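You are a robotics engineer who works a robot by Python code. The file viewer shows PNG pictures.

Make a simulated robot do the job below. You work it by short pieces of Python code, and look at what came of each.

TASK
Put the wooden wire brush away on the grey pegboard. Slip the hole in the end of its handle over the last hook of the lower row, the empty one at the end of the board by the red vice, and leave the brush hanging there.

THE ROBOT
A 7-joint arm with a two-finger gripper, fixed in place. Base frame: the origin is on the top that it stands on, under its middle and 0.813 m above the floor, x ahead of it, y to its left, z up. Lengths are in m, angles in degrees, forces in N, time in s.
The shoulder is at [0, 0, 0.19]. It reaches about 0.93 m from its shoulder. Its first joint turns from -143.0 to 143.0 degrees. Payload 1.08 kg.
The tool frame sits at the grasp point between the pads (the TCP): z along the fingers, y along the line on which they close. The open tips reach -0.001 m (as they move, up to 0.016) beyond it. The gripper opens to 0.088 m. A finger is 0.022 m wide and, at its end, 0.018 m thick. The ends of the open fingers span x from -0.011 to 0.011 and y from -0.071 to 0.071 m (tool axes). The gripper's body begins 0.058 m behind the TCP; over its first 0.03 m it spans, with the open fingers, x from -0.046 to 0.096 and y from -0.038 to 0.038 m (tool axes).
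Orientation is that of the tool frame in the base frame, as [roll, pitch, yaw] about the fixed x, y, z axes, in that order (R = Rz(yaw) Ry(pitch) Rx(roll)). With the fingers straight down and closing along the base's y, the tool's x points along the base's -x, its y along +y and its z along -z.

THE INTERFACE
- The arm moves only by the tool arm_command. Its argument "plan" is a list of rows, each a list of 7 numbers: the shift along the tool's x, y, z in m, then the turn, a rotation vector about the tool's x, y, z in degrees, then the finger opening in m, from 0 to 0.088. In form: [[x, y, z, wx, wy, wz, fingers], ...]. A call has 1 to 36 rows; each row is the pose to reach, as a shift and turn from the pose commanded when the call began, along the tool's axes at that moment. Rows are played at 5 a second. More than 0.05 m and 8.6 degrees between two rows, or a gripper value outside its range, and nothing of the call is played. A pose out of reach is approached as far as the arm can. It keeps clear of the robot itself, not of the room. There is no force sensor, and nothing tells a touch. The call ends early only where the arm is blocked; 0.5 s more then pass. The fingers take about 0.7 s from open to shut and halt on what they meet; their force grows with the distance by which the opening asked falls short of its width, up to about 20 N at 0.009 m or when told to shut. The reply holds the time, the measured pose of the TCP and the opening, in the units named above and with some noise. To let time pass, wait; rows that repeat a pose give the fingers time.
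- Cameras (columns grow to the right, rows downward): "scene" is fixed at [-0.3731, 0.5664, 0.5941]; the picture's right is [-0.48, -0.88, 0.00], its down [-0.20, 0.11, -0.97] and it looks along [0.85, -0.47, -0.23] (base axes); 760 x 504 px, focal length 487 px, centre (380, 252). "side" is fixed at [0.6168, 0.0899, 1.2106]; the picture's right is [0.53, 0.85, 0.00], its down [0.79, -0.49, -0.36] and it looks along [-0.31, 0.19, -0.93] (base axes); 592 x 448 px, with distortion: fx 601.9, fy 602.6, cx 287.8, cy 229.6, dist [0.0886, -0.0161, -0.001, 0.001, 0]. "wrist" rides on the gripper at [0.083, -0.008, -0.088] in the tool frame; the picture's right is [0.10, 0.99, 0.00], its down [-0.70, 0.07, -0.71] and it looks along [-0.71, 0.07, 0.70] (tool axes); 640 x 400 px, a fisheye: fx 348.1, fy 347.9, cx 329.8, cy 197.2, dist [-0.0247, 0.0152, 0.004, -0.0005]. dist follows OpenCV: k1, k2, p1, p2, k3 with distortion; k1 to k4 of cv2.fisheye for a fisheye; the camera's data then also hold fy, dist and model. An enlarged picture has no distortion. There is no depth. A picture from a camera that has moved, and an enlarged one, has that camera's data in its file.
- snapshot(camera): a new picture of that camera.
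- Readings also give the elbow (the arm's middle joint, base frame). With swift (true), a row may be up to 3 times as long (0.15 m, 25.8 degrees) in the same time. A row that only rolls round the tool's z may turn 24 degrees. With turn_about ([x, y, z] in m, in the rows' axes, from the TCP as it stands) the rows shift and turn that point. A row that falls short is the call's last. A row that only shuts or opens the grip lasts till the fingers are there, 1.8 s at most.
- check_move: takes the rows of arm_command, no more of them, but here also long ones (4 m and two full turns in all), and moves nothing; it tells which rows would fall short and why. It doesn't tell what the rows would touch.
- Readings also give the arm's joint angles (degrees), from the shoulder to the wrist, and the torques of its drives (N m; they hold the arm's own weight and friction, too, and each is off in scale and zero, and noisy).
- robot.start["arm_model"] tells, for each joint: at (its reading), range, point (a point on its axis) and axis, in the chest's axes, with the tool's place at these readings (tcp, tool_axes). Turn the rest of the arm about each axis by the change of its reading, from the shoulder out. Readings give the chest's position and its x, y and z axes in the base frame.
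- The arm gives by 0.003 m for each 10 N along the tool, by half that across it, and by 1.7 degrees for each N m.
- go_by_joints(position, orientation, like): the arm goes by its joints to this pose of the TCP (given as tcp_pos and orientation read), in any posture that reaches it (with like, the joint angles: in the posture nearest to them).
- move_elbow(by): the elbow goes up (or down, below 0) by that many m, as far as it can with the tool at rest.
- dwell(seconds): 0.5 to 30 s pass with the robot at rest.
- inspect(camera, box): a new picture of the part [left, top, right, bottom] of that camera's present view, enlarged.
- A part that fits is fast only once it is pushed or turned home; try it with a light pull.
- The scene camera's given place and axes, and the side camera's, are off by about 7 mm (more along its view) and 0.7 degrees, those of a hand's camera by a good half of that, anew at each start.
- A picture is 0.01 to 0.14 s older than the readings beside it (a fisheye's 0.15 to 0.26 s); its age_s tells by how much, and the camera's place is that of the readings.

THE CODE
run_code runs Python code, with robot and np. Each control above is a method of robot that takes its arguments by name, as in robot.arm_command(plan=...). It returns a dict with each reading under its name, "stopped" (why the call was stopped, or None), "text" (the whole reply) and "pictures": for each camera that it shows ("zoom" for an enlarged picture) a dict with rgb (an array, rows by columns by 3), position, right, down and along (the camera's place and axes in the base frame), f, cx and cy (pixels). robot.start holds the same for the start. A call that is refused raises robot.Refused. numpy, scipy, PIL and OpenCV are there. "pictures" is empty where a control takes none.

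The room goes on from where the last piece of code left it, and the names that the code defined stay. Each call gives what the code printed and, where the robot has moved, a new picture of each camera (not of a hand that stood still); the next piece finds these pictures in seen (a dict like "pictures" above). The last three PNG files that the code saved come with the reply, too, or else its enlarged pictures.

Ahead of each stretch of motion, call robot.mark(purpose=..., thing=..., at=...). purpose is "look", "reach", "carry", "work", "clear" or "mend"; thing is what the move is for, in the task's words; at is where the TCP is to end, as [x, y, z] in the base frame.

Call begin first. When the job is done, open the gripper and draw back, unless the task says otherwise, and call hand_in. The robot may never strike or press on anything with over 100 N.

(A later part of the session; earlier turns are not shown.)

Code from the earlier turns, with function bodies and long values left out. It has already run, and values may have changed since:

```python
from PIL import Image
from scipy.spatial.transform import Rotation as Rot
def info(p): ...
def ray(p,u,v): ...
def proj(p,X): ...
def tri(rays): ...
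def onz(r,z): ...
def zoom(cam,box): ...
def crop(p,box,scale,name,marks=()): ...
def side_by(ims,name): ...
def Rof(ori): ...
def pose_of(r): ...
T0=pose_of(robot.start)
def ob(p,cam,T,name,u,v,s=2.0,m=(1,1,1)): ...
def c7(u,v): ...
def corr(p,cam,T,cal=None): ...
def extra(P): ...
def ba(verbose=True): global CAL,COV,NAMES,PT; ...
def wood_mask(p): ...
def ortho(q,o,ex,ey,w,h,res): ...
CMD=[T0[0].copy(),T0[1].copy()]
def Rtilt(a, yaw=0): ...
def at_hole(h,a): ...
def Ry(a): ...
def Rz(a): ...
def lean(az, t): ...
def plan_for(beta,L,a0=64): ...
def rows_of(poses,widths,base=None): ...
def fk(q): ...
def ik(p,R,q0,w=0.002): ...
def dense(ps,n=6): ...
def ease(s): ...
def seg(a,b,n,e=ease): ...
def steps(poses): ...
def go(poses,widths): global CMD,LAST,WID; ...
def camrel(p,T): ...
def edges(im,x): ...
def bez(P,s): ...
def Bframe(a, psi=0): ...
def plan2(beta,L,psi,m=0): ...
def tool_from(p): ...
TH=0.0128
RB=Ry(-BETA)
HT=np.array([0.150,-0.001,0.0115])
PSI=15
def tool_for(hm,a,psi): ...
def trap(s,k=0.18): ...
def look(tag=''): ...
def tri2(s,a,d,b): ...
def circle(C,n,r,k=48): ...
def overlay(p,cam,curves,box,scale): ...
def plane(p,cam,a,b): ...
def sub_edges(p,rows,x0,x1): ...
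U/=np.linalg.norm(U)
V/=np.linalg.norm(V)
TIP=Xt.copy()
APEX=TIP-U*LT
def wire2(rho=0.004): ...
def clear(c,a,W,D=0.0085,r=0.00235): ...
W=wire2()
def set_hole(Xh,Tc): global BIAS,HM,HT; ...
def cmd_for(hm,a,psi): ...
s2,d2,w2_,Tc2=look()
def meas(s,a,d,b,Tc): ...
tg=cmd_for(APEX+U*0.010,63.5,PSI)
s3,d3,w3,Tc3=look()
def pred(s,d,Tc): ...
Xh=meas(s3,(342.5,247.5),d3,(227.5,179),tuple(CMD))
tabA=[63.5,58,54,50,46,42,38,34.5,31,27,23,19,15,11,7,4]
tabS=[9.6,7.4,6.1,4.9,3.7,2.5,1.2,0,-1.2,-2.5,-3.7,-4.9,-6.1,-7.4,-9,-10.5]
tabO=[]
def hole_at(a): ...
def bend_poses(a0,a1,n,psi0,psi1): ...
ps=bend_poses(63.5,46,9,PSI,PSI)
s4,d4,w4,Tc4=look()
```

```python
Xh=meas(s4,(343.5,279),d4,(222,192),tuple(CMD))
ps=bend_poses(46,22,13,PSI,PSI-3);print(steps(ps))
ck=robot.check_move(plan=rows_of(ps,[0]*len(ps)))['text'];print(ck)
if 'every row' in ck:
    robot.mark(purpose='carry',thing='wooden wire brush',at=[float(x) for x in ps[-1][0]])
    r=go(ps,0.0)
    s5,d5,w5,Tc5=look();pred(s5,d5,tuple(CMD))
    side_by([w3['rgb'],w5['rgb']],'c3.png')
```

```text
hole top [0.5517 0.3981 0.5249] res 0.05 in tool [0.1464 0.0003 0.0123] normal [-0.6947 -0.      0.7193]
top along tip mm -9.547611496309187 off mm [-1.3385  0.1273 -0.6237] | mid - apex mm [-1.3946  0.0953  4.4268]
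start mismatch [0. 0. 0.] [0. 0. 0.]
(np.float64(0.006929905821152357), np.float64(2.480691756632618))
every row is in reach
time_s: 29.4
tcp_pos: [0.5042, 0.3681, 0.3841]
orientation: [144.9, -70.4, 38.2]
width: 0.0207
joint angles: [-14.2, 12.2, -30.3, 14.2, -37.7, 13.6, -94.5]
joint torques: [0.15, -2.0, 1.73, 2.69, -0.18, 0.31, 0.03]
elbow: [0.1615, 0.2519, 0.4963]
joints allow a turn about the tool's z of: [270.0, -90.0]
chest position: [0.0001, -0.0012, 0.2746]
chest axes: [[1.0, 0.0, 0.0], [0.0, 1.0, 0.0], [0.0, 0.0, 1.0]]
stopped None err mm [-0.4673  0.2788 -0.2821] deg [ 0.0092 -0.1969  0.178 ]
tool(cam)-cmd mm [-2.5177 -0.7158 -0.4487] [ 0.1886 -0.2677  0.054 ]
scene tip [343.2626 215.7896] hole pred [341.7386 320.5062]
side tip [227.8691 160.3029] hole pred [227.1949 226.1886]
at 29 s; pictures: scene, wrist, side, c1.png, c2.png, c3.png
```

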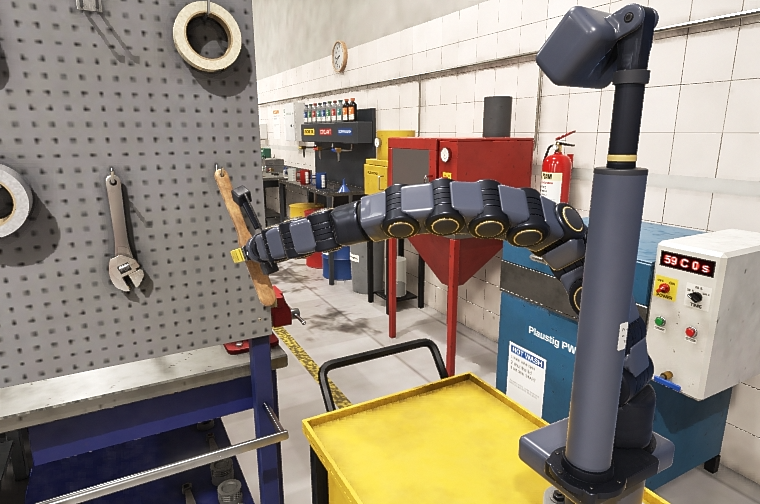

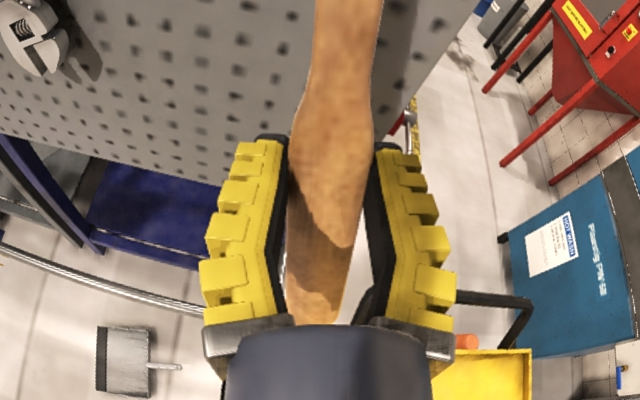

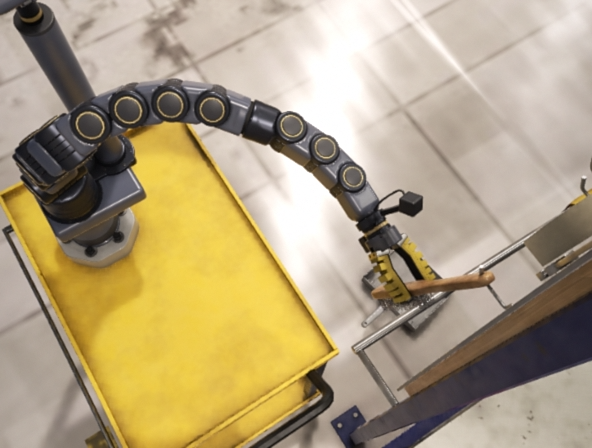

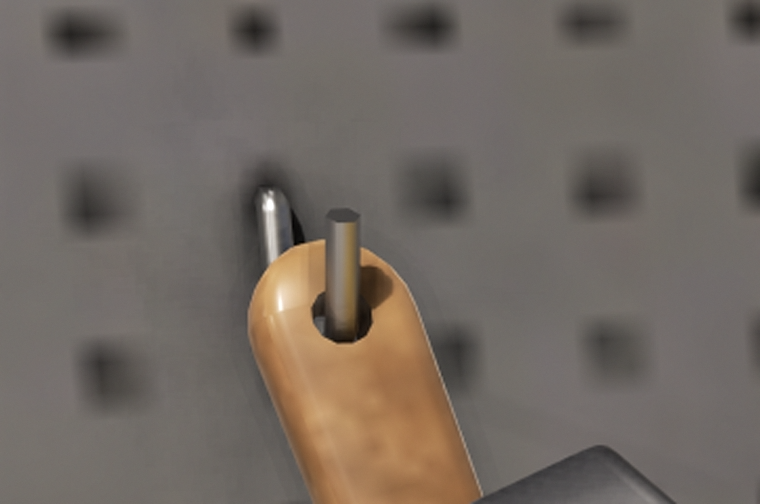

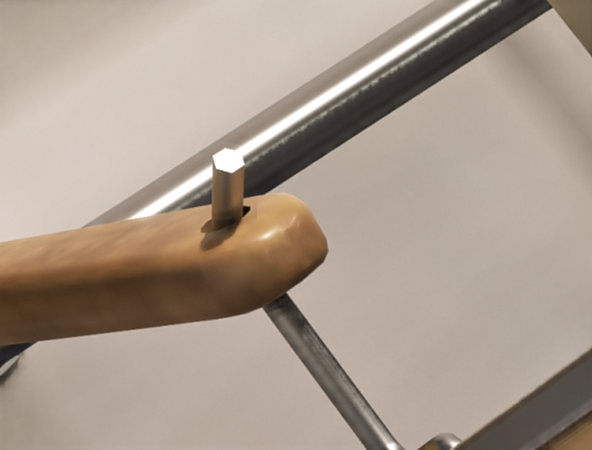

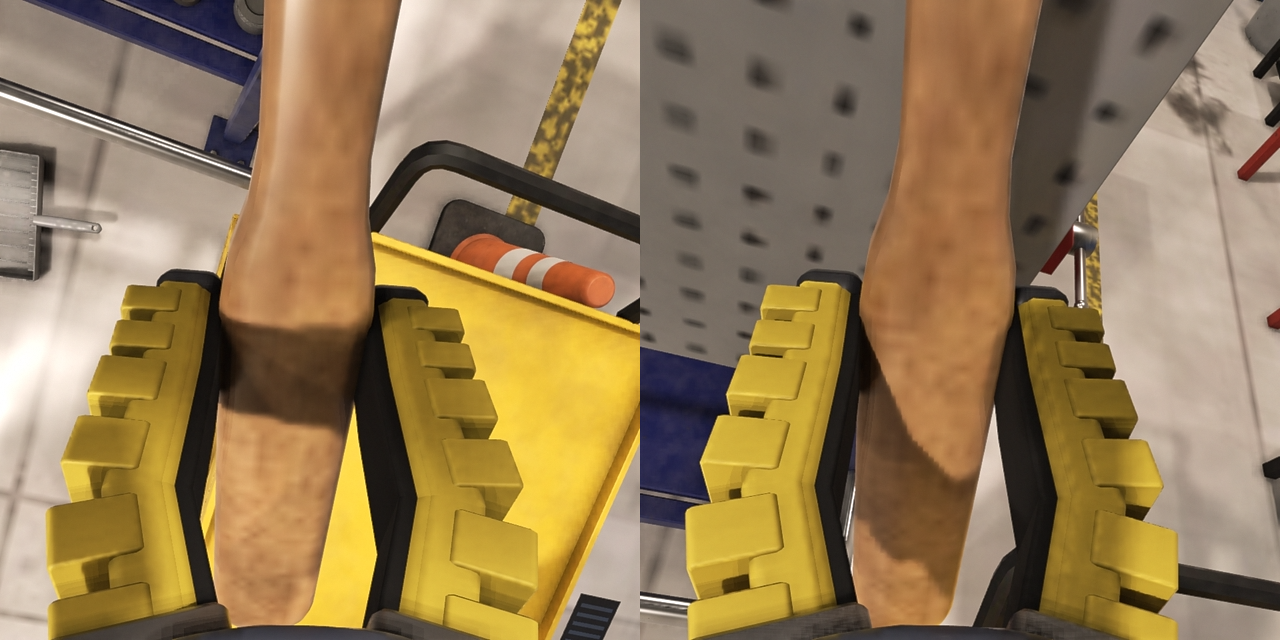

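```python
Xh=meas(s5,(341.5,316),d5,(226.5,219.5),tuple(CMD))
n=12;ps=[]
hf=APEX-V*0.012+np.array([0,0,-0.0013])
for s in np.arange(1,n+1)/n:
    t=trap(s,.25);a=22+(3.5-22)*t
    hm=hole_at(max(a,4))+(hf-hole_at(4))*t**2
    ps.append(cmd_for(hm,a,12*(1-t)))
print(steps(ps),ps[-1][0])
ret=(ps[-1][0]+[-0.12,-0.02,0.0],ps[-1][1])
ck=robot.check_move(plan=rows_of(ps+[ret],[0]*(n+1)))['text'];print(ck)
if 'every row' in ck:
    robot.mark(purpose='carry',thing='wooden wire brush',at=[float(x) for x in ps[-1][0]])
    r=go(ps,0.0)
    s6,d6,w6,Tc6=look();pred(s6,d6,tuple(CMD))
    Image.fromarray(zoom('side',[380,240,540,360])['rgb']).save('c3.png')
```

```text
hole top [0.5552 0.3982 0.5193] res 0.03 in tool [0.1468 0.0002 0.0117] normal [-0.9272 -0.      0.3746]
top along tip mm -16.03722953881832 off mm [-0.627   0.2377 -0.2916] | mid - apex mm [3.5477 0.2252 1.0837]
(np.float64(0.007274722823733232), np.float64(2.45008076031638)) [0.5568 0.3985 0.3674]
every row is in reach
time_s: 32.0
tcp_pos: [0.5562, 0.3975, 0.368]
orientation: [7.1, -87.3, 172.8]
width: 0.0207
joint angles: [-10.3, 21.6, -29.6, 8.7, -81.5, 20.7, -66.4]
joint torques: [-0.03, -3.04, 1.69, 1.88, -0.18, -0.24, 0.11]
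elbow: [0.2342, 0.2567, 0.4144]
joints allow a turn about the tool's z of: [250.0, -120.0]
chest position: [0.0001, -0.0012, 0.2746]
chest axes: [[1.0, 0.0, 0.0], [0.0, 1.0, 0.0], [0.0, 0.0, 1.0]]
stopped None err mm [-0.5773 -1.007   0.6367] deg [-0.3338 -0.179  -0.1073]
tool(cam)-cmd mm [-1.7007 -1.1111 -1.1287] [-0.3088 -0.332  -0.1134]
scene tip [343.2626 215.7896] hole pred [333.6552 347.76  ]
side tip [227.8691 160.3029] hole pred [247.3216 269.8627]
at 32 s; pictures: scene, wrist, side, c1.png, c2.png, c3.png
```

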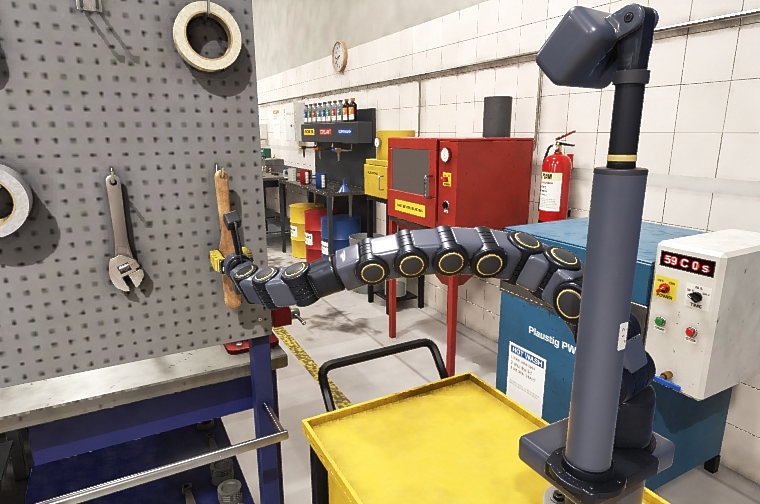

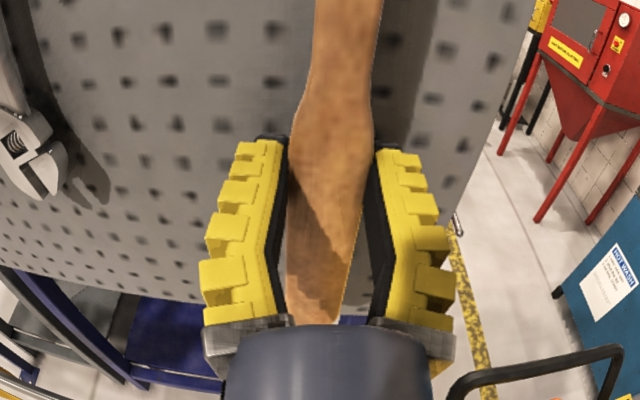

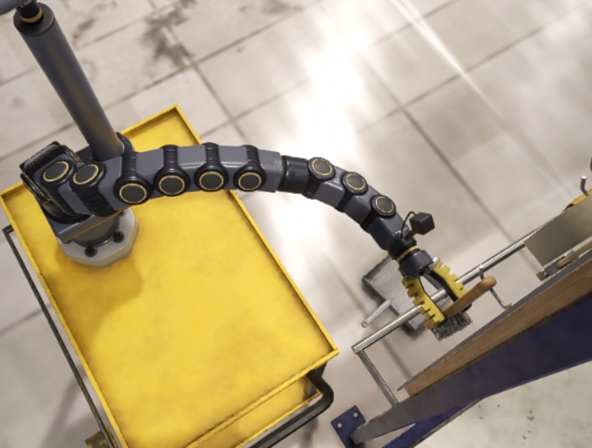

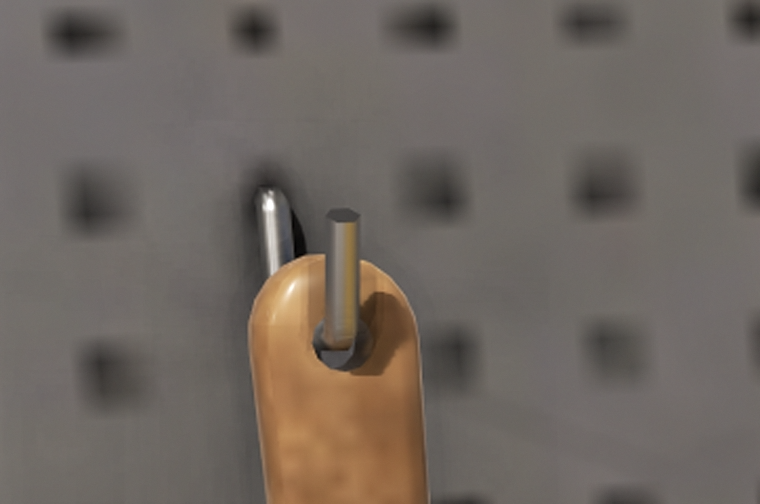

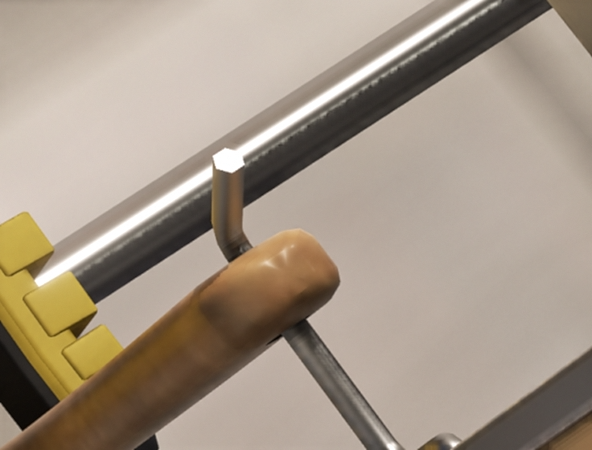

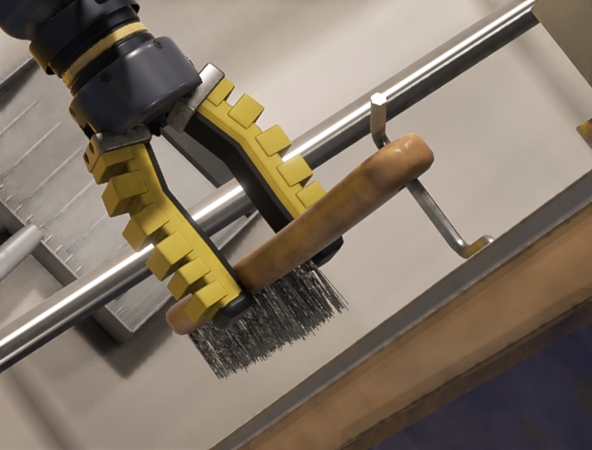

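```python
ret=(CMD[0]+[-0.12,-0.02,0.0],CMD[1].copy())
n=8
ctrl=[CMD[0],CMD[0]+[-0.07,0,0],ret[0]]
ps=[tuple(CMD)]+[(bez(ctrl,ease(s)),ret[1]) for s in np.arange(1,n+1)/n]
robot.mark(purpose='clear',thing='wooden wire brush',at=[float(x) for x in ret[0]])
r=go(ps,[0.065]+list(np.linspace(0.068,0.088,n)))
s7,d7,w7,Tc7=look()
Image.fromarray(zoom('scene',[90,150,330,330])['rgb']).save('c3.png')
```

```text
time_s: 34.5
tcp_pos: [0.4362, 0.378, 0.367]
orientation: [-7.8, -87.5, -172.3]
width: 0.088
joint angles: [-35.1, 13.2, -29.9, 21.0, -69.7, 18.3, -40.6]
joint torques: [-0.21, -7.58, 2.41, -1.25, -0.6, 0.43, -0.04]
elbow: [0.0973, 0.2855, 0.4598]
joints allow a turn about the tool's z of: [210.0, -130.0]
chest position: [0.0001, -0.0012, 0.2746]
chest axes: [[1.0, 0.0, 0.0], [0.0, 1.0, 0.0], [0.0, 0.0, 1.0]]
stopped None err mm [-0.5773 -0.507  -0.3633] deg [ 0.3392  0.0228 -0.0926]
tool(cam)-cmd mm [-1.5884 -0.1707 -1.478 ] [ 0.4261 -0.12   -0.0962]
at 35 s; pictures: scene, wrist, side, c1.png, c2.png, c3.png
```

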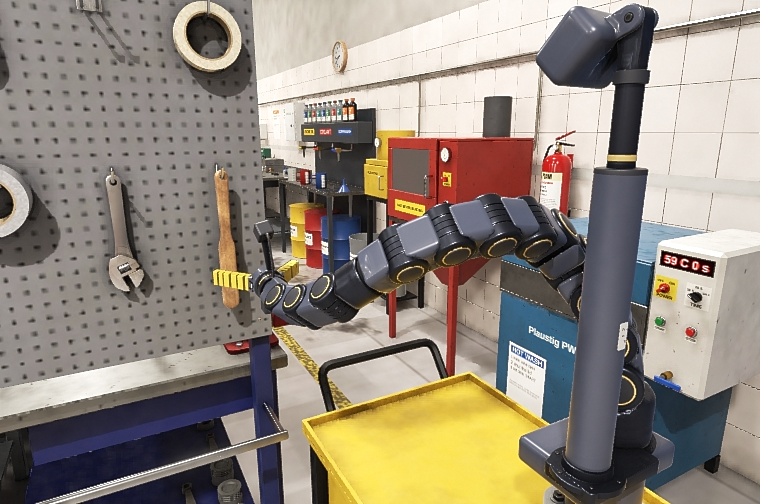

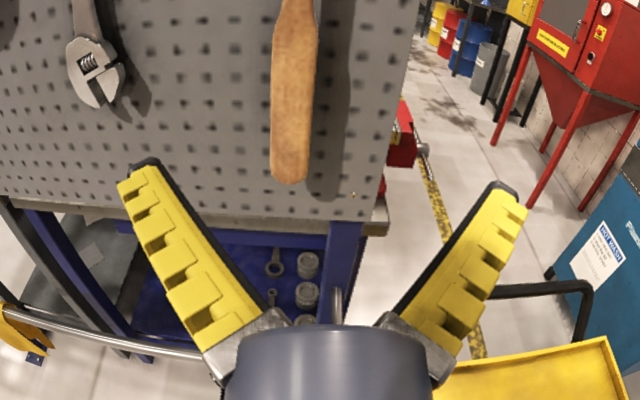

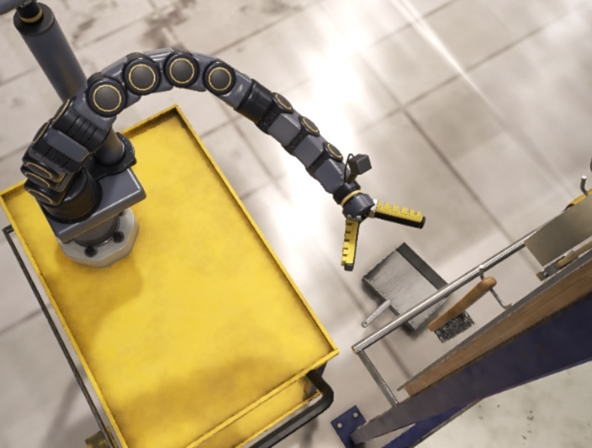

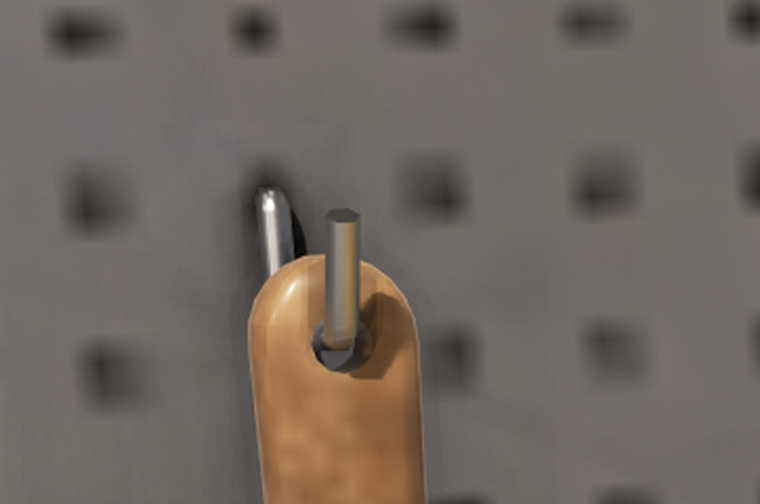

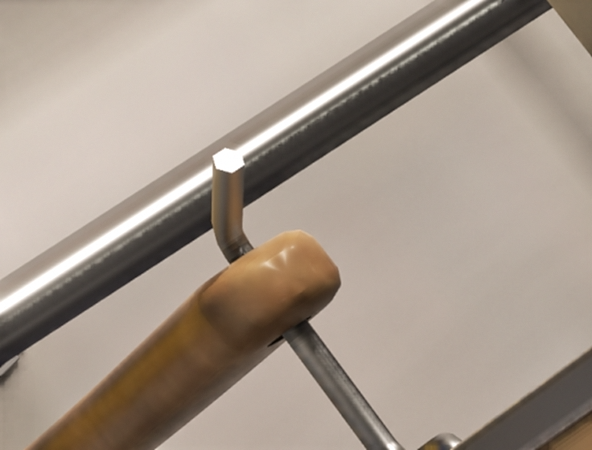

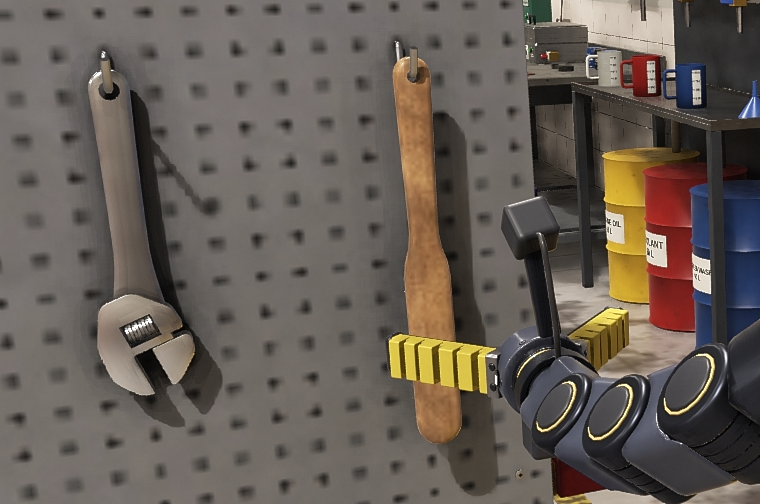

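```python
a=zoom('side',[380,240,540,360]);r=robot.dwell(seconds=2.0);b=zoom('side',[380,240,540,360])
print(np.abs(a['rgb'].astype(float)-b['rgb']).mean())
side_by([a['rgb'],b['rgb']],'c1.png')
```

```text
0.8146258758758759
at 37 s; pictures: scene, wrist, side, c1.png
```

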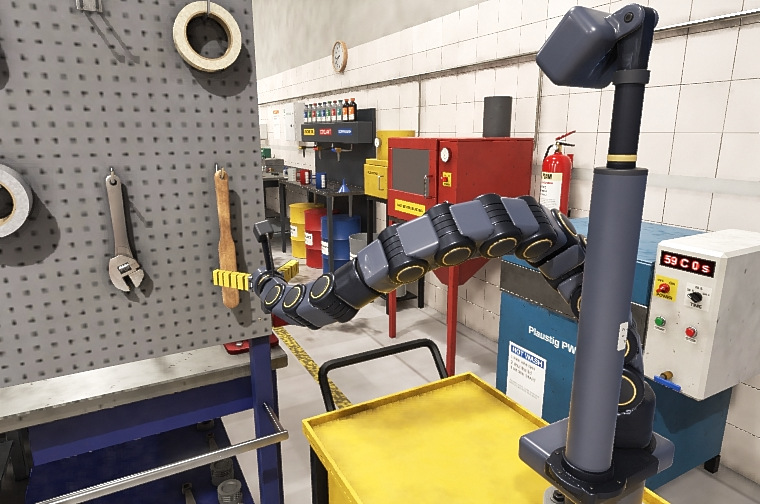

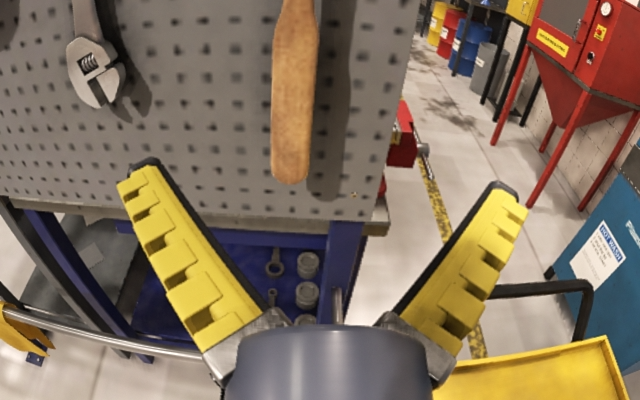

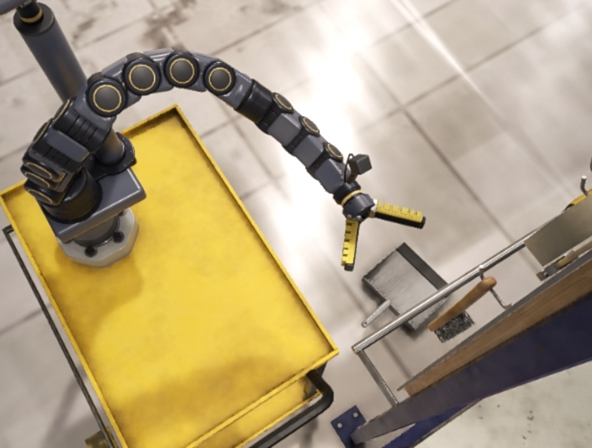

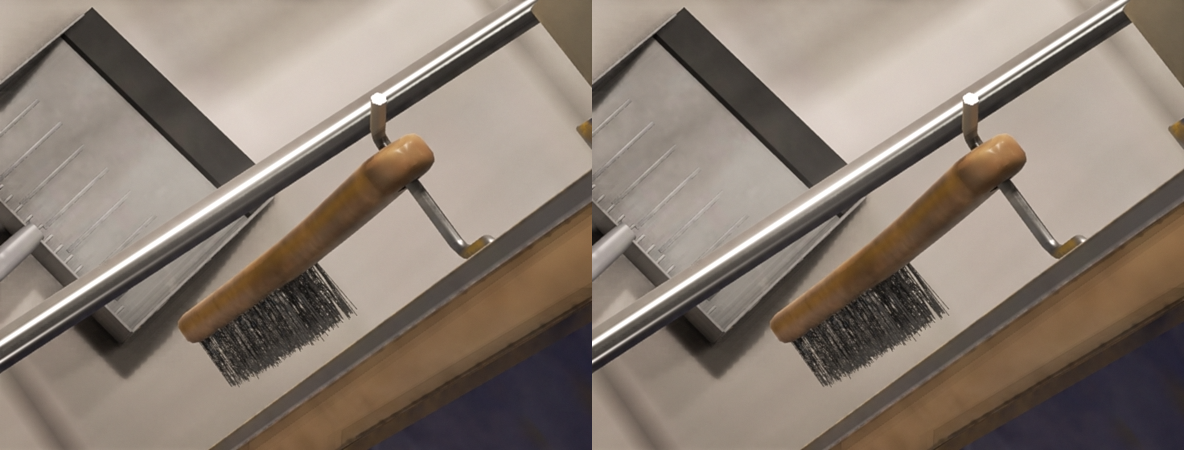

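Request:
hand_in()

```text
Handed in.
```

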